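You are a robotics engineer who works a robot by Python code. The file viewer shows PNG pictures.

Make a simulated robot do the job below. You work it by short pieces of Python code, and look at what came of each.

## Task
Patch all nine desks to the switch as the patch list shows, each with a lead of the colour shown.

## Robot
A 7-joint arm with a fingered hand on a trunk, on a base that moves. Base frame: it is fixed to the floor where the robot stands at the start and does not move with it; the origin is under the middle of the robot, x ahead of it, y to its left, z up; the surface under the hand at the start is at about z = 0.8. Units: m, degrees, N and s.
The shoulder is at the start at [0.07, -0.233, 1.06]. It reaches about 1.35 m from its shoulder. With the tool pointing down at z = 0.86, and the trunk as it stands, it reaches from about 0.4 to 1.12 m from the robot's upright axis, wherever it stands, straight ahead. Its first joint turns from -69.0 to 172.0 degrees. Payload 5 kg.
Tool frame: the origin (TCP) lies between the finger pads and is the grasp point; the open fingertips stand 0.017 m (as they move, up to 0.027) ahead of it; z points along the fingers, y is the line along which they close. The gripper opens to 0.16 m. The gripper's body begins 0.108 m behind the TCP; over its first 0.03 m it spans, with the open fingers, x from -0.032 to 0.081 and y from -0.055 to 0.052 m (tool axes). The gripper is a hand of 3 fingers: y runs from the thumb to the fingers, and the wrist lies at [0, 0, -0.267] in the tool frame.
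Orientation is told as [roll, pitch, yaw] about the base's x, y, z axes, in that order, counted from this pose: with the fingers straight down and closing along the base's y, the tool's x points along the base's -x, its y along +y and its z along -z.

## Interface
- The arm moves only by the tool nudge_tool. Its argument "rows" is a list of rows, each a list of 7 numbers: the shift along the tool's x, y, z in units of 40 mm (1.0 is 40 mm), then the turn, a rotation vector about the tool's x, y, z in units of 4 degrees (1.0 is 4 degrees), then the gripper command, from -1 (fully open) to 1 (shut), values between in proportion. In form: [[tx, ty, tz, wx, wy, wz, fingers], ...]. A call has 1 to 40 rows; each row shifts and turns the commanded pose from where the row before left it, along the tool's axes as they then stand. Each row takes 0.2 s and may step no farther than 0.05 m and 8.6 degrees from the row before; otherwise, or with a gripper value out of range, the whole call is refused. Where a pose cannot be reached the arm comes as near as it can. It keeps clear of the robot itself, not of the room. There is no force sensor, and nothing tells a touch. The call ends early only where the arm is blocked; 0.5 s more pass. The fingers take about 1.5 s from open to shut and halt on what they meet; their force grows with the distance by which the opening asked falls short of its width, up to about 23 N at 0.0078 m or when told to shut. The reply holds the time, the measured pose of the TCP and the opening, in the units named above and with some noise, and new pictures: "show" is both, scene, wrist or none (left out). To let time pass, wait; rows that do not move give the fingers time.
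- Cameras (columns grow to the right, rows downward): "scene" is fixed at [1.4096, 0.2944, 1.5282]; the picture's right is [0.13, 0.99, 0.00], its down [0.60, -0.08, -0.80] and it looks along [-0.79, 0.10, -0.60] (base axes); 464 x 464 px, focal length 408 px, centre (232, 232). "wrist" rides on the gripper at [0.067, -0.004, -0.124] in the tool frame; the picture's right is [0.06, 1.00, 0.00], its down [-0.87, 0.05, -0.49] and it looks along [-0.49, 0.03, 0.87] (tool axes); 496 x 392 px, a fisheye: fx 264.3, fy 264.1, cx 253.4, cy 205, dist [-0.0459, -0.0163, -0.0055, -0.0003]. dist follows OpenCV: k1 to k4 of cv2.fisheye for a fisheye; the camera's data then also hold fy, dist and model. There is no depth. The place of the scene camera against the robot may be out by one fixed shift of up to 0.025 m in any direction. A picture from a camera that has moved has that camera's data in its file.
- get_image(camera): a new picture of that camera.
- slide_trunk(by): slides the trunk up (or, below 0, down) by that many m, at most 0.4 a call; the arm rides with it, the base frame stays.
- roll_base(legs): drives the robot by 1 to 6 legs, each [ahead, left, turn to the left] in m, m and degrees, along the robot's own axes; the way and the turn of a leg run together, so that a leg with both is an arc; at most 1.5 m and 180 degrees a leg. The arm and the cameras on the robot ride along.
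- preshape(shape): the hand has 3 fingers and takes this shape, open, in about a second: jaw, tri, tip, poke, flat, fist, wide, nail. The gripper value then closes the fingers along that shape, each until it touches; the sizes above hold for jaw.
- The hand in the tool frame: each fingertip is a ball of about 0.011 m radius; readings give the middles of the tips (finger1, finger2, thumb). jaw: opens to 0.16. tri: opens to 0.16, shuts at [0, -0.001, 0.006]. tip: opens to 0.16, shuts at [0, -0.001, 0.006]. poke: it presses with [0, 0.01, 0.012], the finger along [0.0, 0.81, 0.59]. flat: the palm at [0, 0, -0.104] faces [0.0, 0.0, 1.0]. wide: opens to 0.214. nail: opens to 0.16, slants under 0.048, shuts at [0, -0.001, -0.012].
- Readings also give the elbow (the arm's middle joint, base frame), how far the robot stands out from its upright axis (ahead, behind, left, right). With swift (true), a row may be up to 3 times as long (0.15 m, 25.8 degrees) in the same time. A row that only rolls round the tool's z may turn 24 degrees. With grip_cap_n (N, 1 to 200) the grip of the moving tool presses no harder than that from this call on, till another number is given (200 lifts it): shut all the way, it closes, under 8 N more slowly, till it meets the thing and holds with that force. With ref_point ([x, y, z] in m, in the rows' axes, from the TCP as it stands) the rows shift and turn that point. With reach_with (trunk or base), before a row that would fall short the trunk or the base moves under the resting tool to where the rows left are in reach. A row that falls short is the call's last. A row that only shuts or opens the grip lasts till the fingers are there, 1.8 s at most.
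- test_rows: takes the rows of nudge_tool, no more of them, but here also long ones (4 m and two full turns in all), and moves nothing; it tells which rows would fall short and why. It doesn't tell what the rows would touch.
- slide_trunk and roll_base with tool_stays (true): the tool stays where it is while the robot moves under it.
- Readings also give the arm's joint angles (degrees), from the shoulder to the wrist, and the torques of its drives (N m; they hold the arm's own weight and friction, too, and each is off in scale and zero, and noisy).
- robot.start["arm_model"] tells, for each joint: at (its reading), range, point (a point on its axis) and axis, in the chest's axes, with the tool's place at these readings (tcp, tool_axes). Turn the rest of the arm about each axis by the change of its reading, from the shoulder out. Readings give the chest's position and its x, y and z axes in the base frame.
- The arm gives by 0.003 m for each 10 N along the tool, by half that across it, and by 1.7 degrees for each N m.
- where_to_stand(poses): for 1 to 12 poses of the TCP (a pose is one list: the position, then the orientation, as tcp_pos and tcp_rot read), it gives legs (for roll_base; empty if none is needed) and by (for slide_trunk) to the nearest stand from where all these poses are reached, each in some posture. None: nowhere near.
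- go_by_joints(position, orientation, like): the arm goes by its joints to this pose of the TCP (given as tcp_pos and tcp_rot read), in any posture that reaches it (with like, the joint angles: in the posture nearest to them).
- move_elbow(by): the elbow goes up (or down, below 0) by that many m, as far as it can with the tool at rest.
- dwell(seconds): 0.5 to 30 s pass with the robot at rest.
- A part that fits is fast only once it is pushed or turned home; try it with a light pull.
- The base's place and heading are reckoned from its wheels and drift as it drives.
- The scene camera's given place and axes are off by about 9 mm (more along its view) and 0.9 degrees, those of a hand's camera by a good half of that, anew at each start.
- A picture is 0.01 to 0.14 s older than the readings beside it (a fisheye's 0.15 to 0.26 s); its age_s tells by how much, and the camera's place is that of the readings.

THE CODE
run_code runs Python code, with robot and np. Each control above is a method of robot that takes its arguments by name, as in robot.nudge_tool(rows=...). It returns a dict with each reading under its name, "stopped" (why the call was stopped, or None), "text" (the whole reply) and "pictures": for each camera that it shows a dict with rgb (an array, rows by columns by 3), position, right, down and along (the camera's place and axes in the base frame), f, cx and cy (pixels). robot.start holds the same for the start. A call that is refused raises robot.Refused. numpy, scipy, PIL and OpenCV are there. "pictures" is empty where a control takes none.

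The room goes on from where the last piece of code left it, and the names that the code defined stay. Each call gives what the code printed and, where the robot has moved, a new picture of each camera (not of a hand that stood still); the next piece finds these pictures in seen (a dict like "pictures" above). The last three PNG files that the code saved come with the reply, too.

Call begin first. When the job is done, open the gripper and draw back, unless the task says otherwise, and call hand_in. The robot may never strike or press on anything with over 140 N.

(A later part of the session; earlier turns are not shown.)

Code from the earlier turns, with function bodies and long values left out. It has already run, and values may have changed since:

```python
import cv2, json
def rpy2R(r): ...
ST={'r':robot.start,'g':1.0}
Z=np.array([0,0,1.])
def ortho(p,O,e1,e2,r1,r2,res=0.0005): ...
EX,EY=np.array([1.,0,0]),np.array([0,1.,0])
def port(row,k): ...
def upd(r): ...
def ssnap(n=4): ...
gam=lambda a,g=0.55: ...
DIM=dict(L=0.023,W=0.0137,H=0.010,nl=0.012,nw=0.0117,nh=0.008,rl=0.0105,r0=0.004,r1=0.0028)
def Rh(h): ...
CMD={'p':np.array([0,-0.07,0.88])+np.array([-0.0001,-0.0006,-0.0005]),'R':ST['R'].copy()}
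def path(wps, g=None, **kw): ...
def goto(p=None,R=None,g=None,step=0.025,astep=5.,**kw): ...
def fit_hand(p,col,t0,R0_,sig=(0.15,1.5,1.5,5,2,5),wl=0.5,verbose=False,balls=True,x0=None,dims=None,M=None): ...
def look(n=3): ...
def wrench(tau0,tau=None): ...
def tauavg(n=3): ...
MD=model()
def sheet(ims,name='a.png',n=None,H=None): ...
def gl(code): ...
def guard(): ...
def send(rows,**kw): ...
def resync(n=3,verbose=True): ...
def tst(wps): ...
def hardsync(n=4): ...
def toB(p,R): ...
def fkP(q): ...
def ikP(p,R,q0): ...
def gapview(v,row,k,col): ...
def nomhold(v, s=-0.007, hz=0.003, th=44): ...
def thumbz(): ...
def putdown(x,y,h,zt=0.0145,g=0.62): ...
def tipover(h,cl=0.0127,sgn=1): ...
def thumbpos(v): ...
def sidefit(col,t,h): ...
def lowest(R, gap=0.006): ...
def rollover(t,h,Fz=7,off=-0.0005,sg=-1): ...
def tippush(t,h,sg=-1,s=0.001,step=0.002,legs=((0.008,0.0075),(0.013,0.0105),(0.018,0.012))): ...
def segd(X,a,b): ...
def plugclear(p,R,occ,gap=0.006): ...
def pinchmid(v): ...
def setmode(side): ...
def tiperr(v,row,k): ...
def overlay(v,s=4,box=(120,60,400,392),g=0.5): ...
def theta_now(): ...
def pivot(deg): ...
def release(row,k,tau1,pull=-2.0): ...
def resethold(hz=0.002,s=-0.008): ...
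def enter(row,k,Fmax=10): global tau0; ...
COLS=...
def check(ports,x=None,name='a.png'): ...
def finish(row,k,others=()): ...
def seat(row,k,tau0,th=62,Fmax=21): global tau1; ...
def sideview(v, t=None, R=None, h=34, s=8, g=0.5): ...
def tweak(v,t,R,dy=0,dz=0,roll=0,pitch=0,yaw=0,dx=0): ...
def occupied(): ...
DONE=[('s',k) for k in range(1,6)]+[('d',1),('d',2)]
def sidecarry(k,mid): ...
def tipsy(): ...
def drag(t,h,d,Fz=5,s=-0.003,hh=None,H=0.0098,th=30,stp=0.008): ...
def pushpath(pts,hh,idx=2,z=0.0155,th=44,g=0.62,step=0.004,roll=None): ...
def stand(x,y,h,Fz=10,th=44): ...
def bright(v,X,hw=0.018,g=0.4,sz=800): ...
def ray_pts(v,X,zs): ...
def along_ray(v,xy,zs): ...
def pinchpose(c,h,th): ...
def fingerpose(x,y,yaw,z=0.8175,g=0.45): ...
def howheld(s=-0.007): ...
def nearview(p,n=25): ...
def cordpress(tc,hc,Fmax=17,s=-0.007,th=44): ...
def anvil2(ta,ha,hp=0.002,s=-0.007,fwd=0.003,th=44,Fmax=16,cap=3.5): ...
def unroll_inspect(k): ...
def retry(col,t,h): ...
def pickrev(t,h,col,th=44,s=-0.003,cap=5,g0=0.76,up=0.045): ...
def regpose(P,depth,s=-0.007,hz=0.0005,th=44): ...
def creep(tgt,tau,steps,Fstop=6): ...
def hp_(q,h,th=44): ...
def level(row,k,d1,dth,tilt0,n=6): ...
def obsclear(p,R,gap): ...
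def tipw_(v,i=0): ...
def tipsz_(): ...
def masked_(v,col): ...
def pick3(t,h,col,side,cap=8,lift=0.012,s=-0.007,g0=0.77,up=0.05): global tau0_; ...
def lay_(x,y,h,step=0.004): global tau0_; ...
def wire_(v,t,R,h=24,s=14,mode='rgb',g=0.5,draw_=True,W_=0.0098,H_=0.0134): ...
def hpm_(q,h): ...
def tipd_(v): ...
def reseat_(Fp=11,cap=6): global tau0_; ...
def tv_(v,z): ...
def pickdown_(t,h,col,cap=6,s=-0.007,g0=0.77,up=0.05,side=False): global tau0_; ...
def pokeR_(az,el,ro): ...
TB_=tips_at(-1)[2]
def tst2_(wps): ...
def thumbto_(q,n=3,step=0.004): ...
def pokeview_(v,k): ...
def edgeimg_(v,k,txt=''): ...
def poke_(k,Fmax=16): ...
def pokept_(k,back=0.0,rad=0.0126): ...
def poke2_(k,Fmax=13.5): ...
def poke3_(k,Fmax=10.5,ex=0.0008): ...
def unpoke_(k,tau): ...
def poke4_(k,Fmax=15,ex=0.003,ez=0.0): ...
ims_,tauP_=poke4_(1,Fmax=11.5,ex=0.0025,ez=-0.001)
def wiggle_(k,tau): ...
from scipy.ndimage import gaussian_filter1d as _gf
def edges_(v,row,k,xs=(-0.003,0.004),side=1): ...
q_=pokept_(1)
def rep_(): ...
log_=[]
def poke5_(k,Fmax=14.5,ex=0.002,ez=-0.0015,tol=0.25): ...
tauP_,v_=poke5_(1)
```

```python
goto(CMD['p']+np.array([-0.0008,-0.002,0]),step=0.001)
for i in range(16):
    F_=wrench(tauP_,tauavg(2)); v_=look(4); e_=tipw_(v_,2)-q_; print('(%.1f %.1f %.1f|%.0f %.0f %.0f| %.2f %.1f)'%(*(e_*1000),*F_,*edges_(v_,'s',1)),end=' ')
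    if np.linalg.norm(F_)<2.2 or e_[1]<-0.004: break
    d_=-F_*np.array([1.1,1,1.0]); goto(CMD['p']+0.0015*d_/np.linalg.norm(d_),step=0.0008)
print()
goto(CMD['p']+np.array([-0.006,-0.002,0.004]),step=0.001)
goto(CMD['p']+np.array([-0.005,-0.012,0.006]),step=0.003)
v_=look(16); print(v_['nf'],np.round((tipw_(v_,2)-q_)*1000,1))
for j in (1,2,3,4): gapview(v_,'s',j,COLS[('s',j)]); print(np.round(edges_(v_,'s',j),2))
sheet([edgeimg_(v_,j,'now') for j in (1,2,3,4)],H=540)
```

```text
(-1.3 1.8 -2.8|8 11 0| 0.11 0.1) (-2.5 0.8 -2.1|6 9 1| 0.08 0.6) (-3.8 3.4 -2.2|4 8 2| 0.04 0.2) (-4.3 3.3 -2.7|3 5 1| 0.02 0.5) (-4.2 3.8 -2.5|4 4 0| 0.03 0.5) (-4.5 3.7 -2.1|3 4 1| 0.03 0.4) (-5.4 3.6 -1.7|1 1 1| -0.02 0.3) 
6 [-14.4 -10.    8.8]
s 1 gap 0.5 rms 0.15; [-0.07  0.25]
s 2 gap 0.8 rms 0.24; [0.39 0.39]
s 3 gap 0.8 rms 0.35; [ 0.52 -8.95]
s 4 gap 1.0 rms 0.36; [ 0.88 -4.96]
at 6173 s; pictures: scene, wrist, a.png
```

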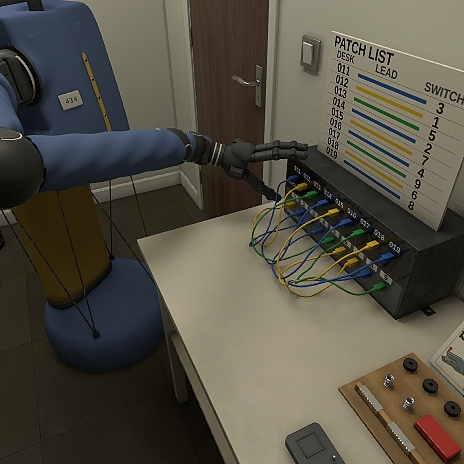

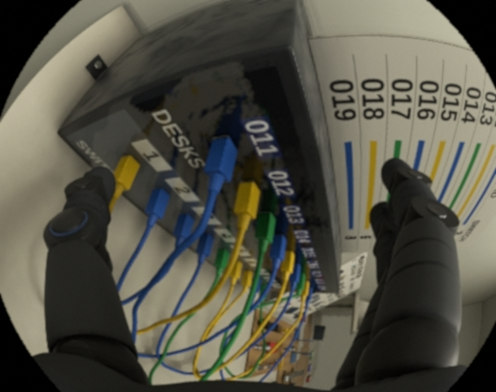

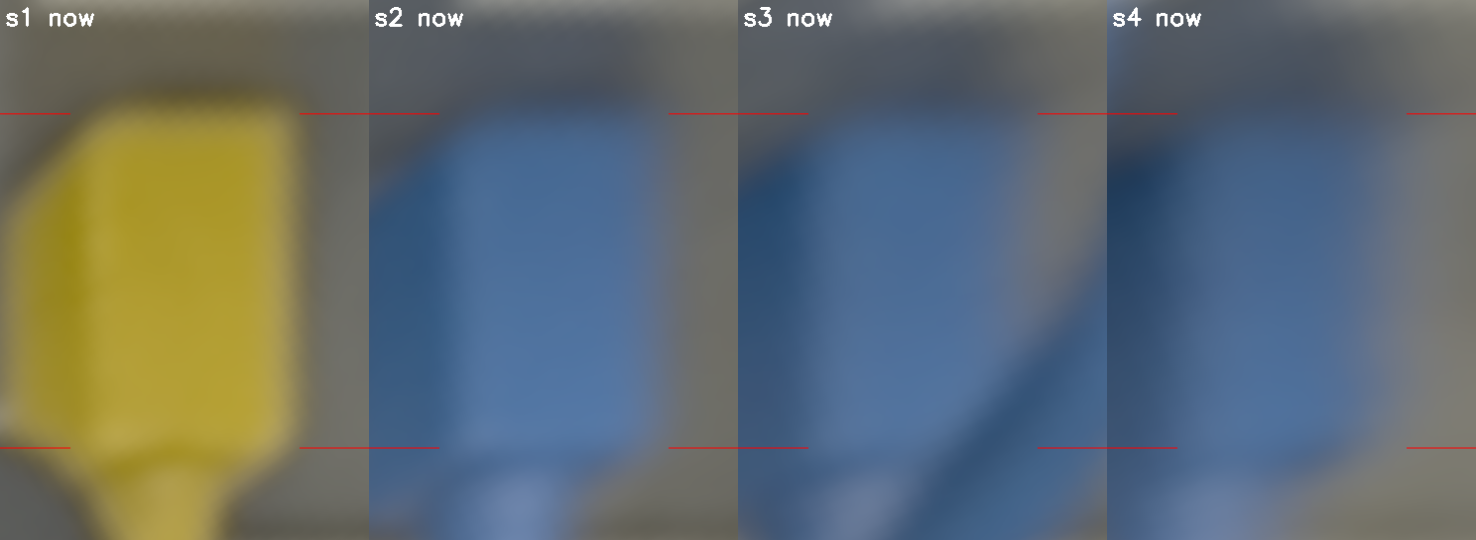

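```python
R_=CMD['R'].copy(); pre_=pokept_(1,0.012)+np.array([-0.06,-0.02,0.035])
wps_=[(pre_-R_@TB_,R_),(pre_+np.array([0,-0.04,0.12])-R_@TB_,R_),(np.array([-0.18,-0.15,1.08]),rpy2R([0,-8,90])),(np.array([-0.172,-0.075,1.01]),rpy2R([0,-8,90]))]
print(tst2_(wps_))
path([(wps_[0][0],wps_[0][1],0.006,2),(wps_[1][0],wps_[1][1],0.012,3)])
print(ST['r']['joint angles']); print(tst2_(wps_[2:]))
```

```text
(17, 'every row is in reach')
[111.7, 35.8, -101.6, 139.9, -57.4, -58.3, 174.3]
(14, 'every row is in reach')
at 6178 s; pictures: scene, wrist
```

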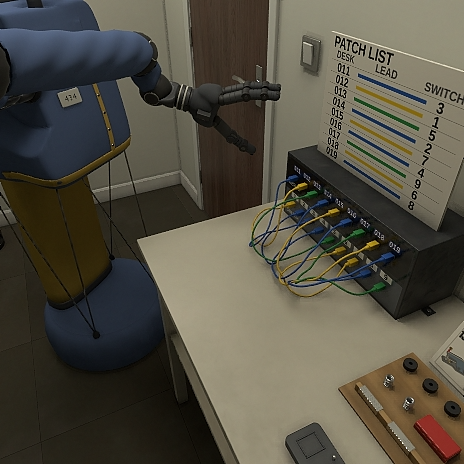

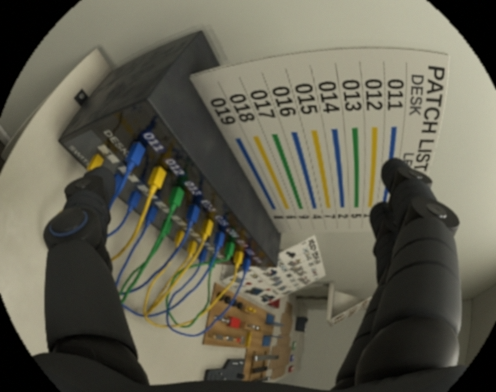

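```python
path([(wps_[2][0],wps_[2][1],0.012,3),(wps_[3][0],wps_[3][1],0.012,3)],g=-0.7)
resync(2)
import io,contextlib
G_={pk:[] for pk in DONE}; IM_={}
for x_ in np.arange(-0.205,0.20,0.0345):
    goto(np.array([x_,-0.068,1.005]),rpy2R([0,-8,90]),step=0.015,astep=4)
    v_=look(10)
    if not v_['nf']: continue
    for pk_ in DONE:
        dx_=port(*pk_)[0]-x_
        if not(-0.05<dx_<(0.05 if pk_[0]=='d' else 0.10)): continue
        t0_=port(*pk_)-EY*(DIM['L']/2)
        try: tt_,RR_,d_,rms_=fit_hand(v_,COLS[pk_],t0_,Rh(90),sig=(4,0.5,0.1,2,1,3),balls=True,M=MD)
        except Exception: continue
        G_[pk_].append((round(rms_,2),round(-(tt_[1]+DIM['L']/2)*1000,1),round(d_[5],1),v_['nf']))
for pk_ in sorted(G_): print(pk_,COLS[pk_],[tuple(map(float,a)) for a in sorted(G_[pk_])[:3]])
```

```text
resync [ 0.5 -1.  -0.6] [-0.3   0.   -0.12]
('d', 1) B [(0.24, 0.1, 1.7, 4.0), (0.26, 0.3, 2.5, 3.0), (0.27, 0.6, 2.6, 2.0)]
('d', 2) Y [(0.16, 0.5, 2.0, 6.0), (0.17, 0.7, 1.9, 3.0), (0.18, 0.6, 2.0, 4.0)]
('d', 3) G [(0.18, 0.4, -1.3, 4.0), (0.19, 0.1, -0.5, 4.0), (0.19, 0.2, -0.7, 6.0)]
('d', 4) B [(0.19, 0.2, 0.6, 6.0), (0.23, 0.5, 0.2, 4.0), (0.24, 0.3, 0.7, 4.0)]
('d', 5) Y [(0.15, 0.2, -0.6, 6.0), (0.17, 0.4, -1.6, 4.0), (0.18, 0.3, -1.1, 6.0)]
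('d', 6) B [(0.21, 0.3, 0.8, 6.0), (0.22, 0.1, 0.7, 4.0), (0.24, 0.4, 1.2, 6.0)]
('d', 7) G [(0.18, 0.2, -0.9, 4.0), (0.18, 0.2, -0.6, 4.0), (0.19, -0.1, -0.6, 4.0)]
('d', 8) Y [(0.17, 0.5, 0.5, 3.0), (0.17, 0.7, 0.2, 4.0), (0.2, 0.4, 0.5, 4.0)]
('d', 9) B [(0.2, -0.2, -0.5, 4.0), (0.23, -0.0, -0.4, 3.0)]
('s', 1) Y [(0.22, 0.5, 1.1, 4.0), (0.22, 0.7, 0.2, 2.0), (0.55, -2.8, -3.1, 3.0)]
('s', 2) B [(0.25, 0.7, -0.7, 3.0), (0.28, 0.8, -0.5, 2.0), (0.34, -1.3, 9.5, 6.0)]
('s', 3) B [(0.23, 0.7, -1.5, 4.0), (0.24, 0.6, -2.2, 4.0), (0.29, 0.7, -1.9, 3.0)]
('s', 4) B [(0.23, 0.7, -2.0, 6.0), (0.28, 0.6, -1.6, 4.0), (0.28, 0.9, -3.4, 4.0)]
('s', 5) G [(0.2, 0.9, -0.9, 6.0), (0.22, 0.7, -1.3, 4.0), (0.25, 1.2, -2.0, 4.0)]
('s', 6) Y [(0.2, 0.8, -2.1, 6.0), (0.22, 0.8, -2.1, 4.0), (0.31, 1.1, 3.1, 6.0)]
('s', 7) Y [(0.15, 0.5, 0.4, 4.0), (0.17, 0.7, 1.3, 4.0), (0.28, 2.8, -1.0, 4.0)]
('s', 8) B [(0.2, 0.6, -1.9, 4.0), (0.22, 0.8, -2.7, 4.0), (0.34, 0.5, -2.0, 3.0)]
('s', 9) G [(0.21, 0.7, 0.9, 4.0), (0.22, 0.9, 1.7, 4.0), (0.33, -0.4, 2.2, 3.0)]
at 6211 s; pictures: scene, wrist
```

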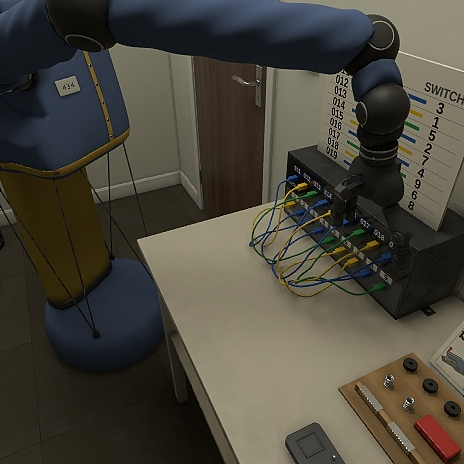

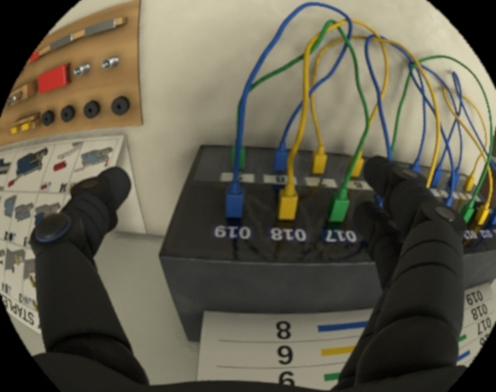

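```python
w_=[(np.array([0.15,-0.16,1.06]),rpy2R([0,-8,90])),(np.array([-0.02,-0.33,1.08]),rpy2R([0,-8,70]))]
print(tst2_(w_)); path([(a,b,0.015,4) for a,b in w_],g=-1)
upd(robot.dwell(seconds=5))
p_=ssnap(8); s0_=robot.start['pictures']['scene']['rgb']
print(ST['r']['finger_gap'])
sheet([cv2.resize(gam(s0_.astype(np.float32),0.7),None,fx=2,fy=2,interpolation=cv2.INTER_CUBIC).clip(0,255),cv2.resize(gam(p_['rgb'],0.7),None,fx=2,fy=2,interpolation=cv2.INTER_CUBIC).clip(0,255)],H=928)
```

```text
(6, 'every row is in reach')
0.1595
at 6221 s; pictures: scene, wrist, a.png
```

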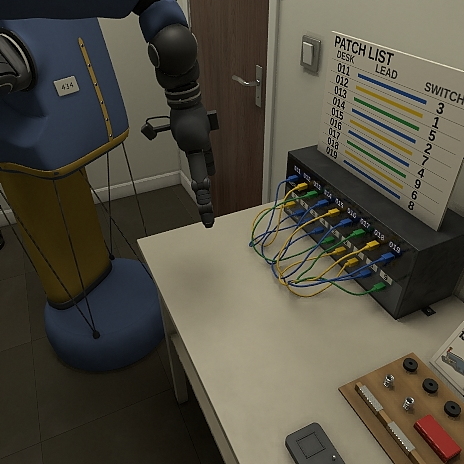

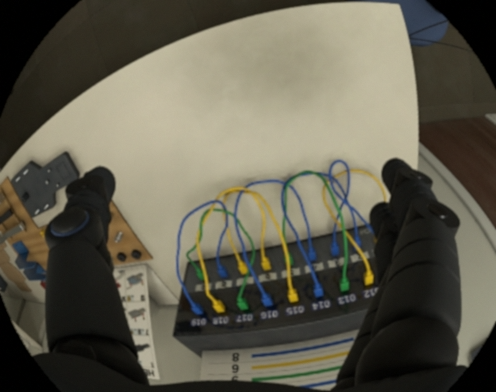

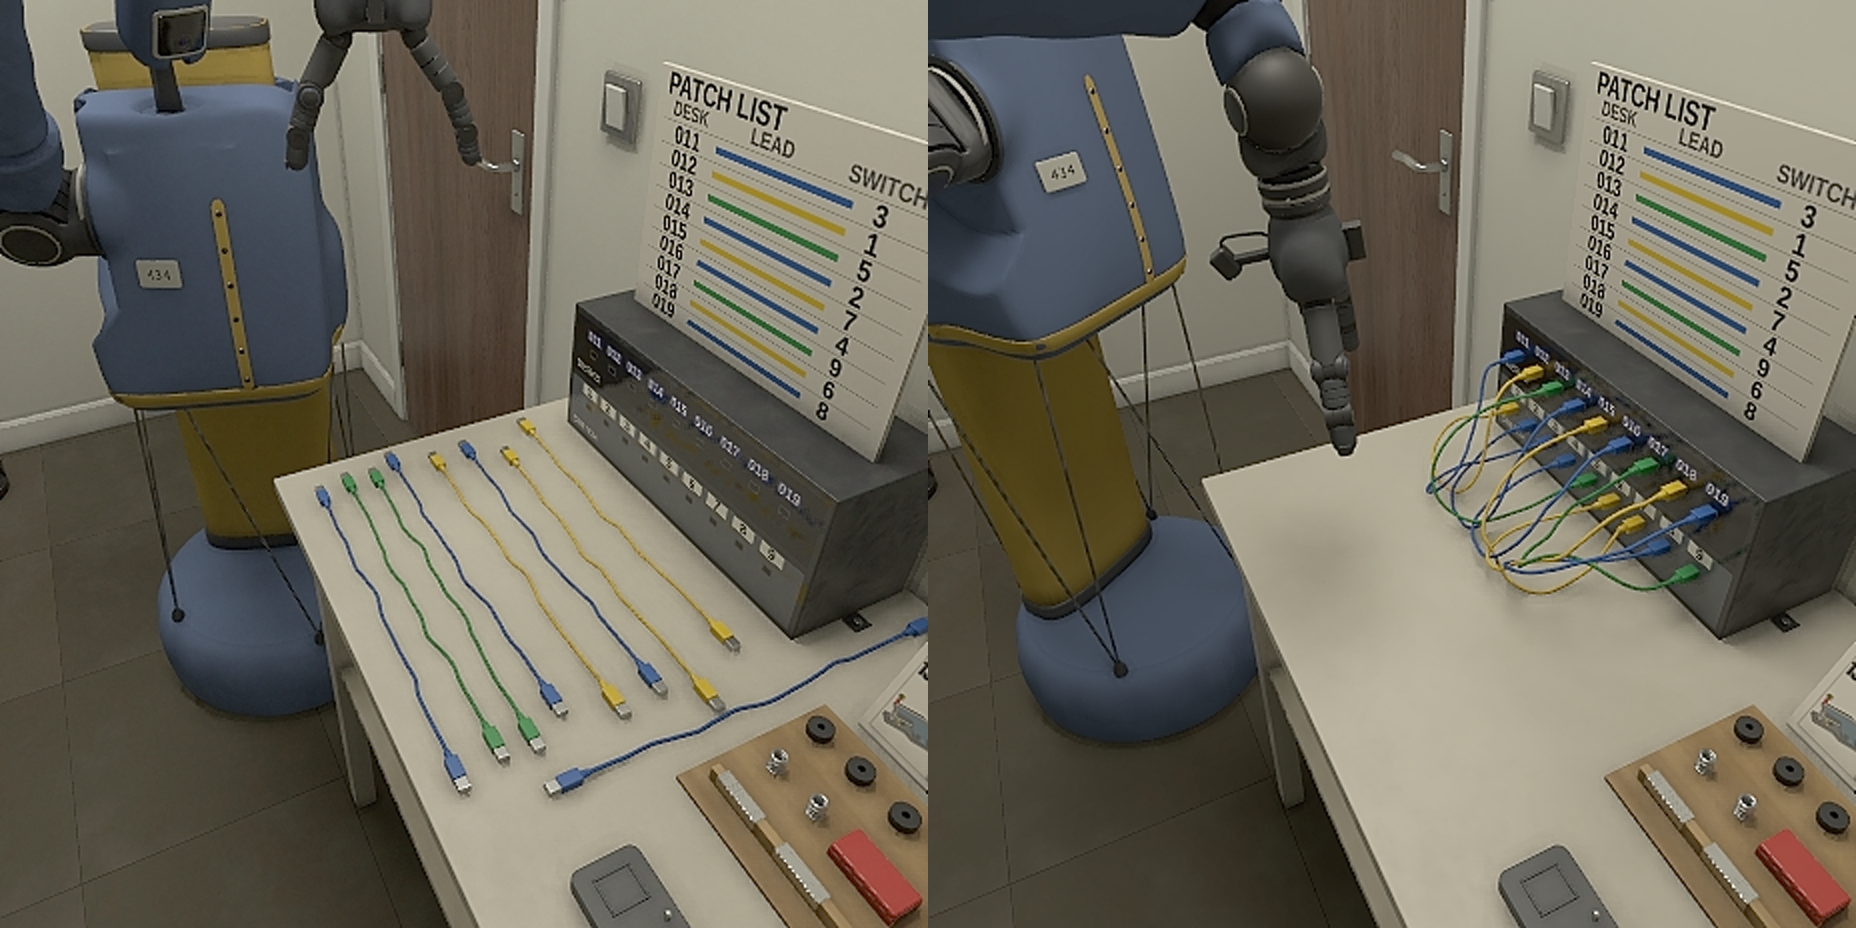

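Request:
hand_in()

```text
Handed in.
```

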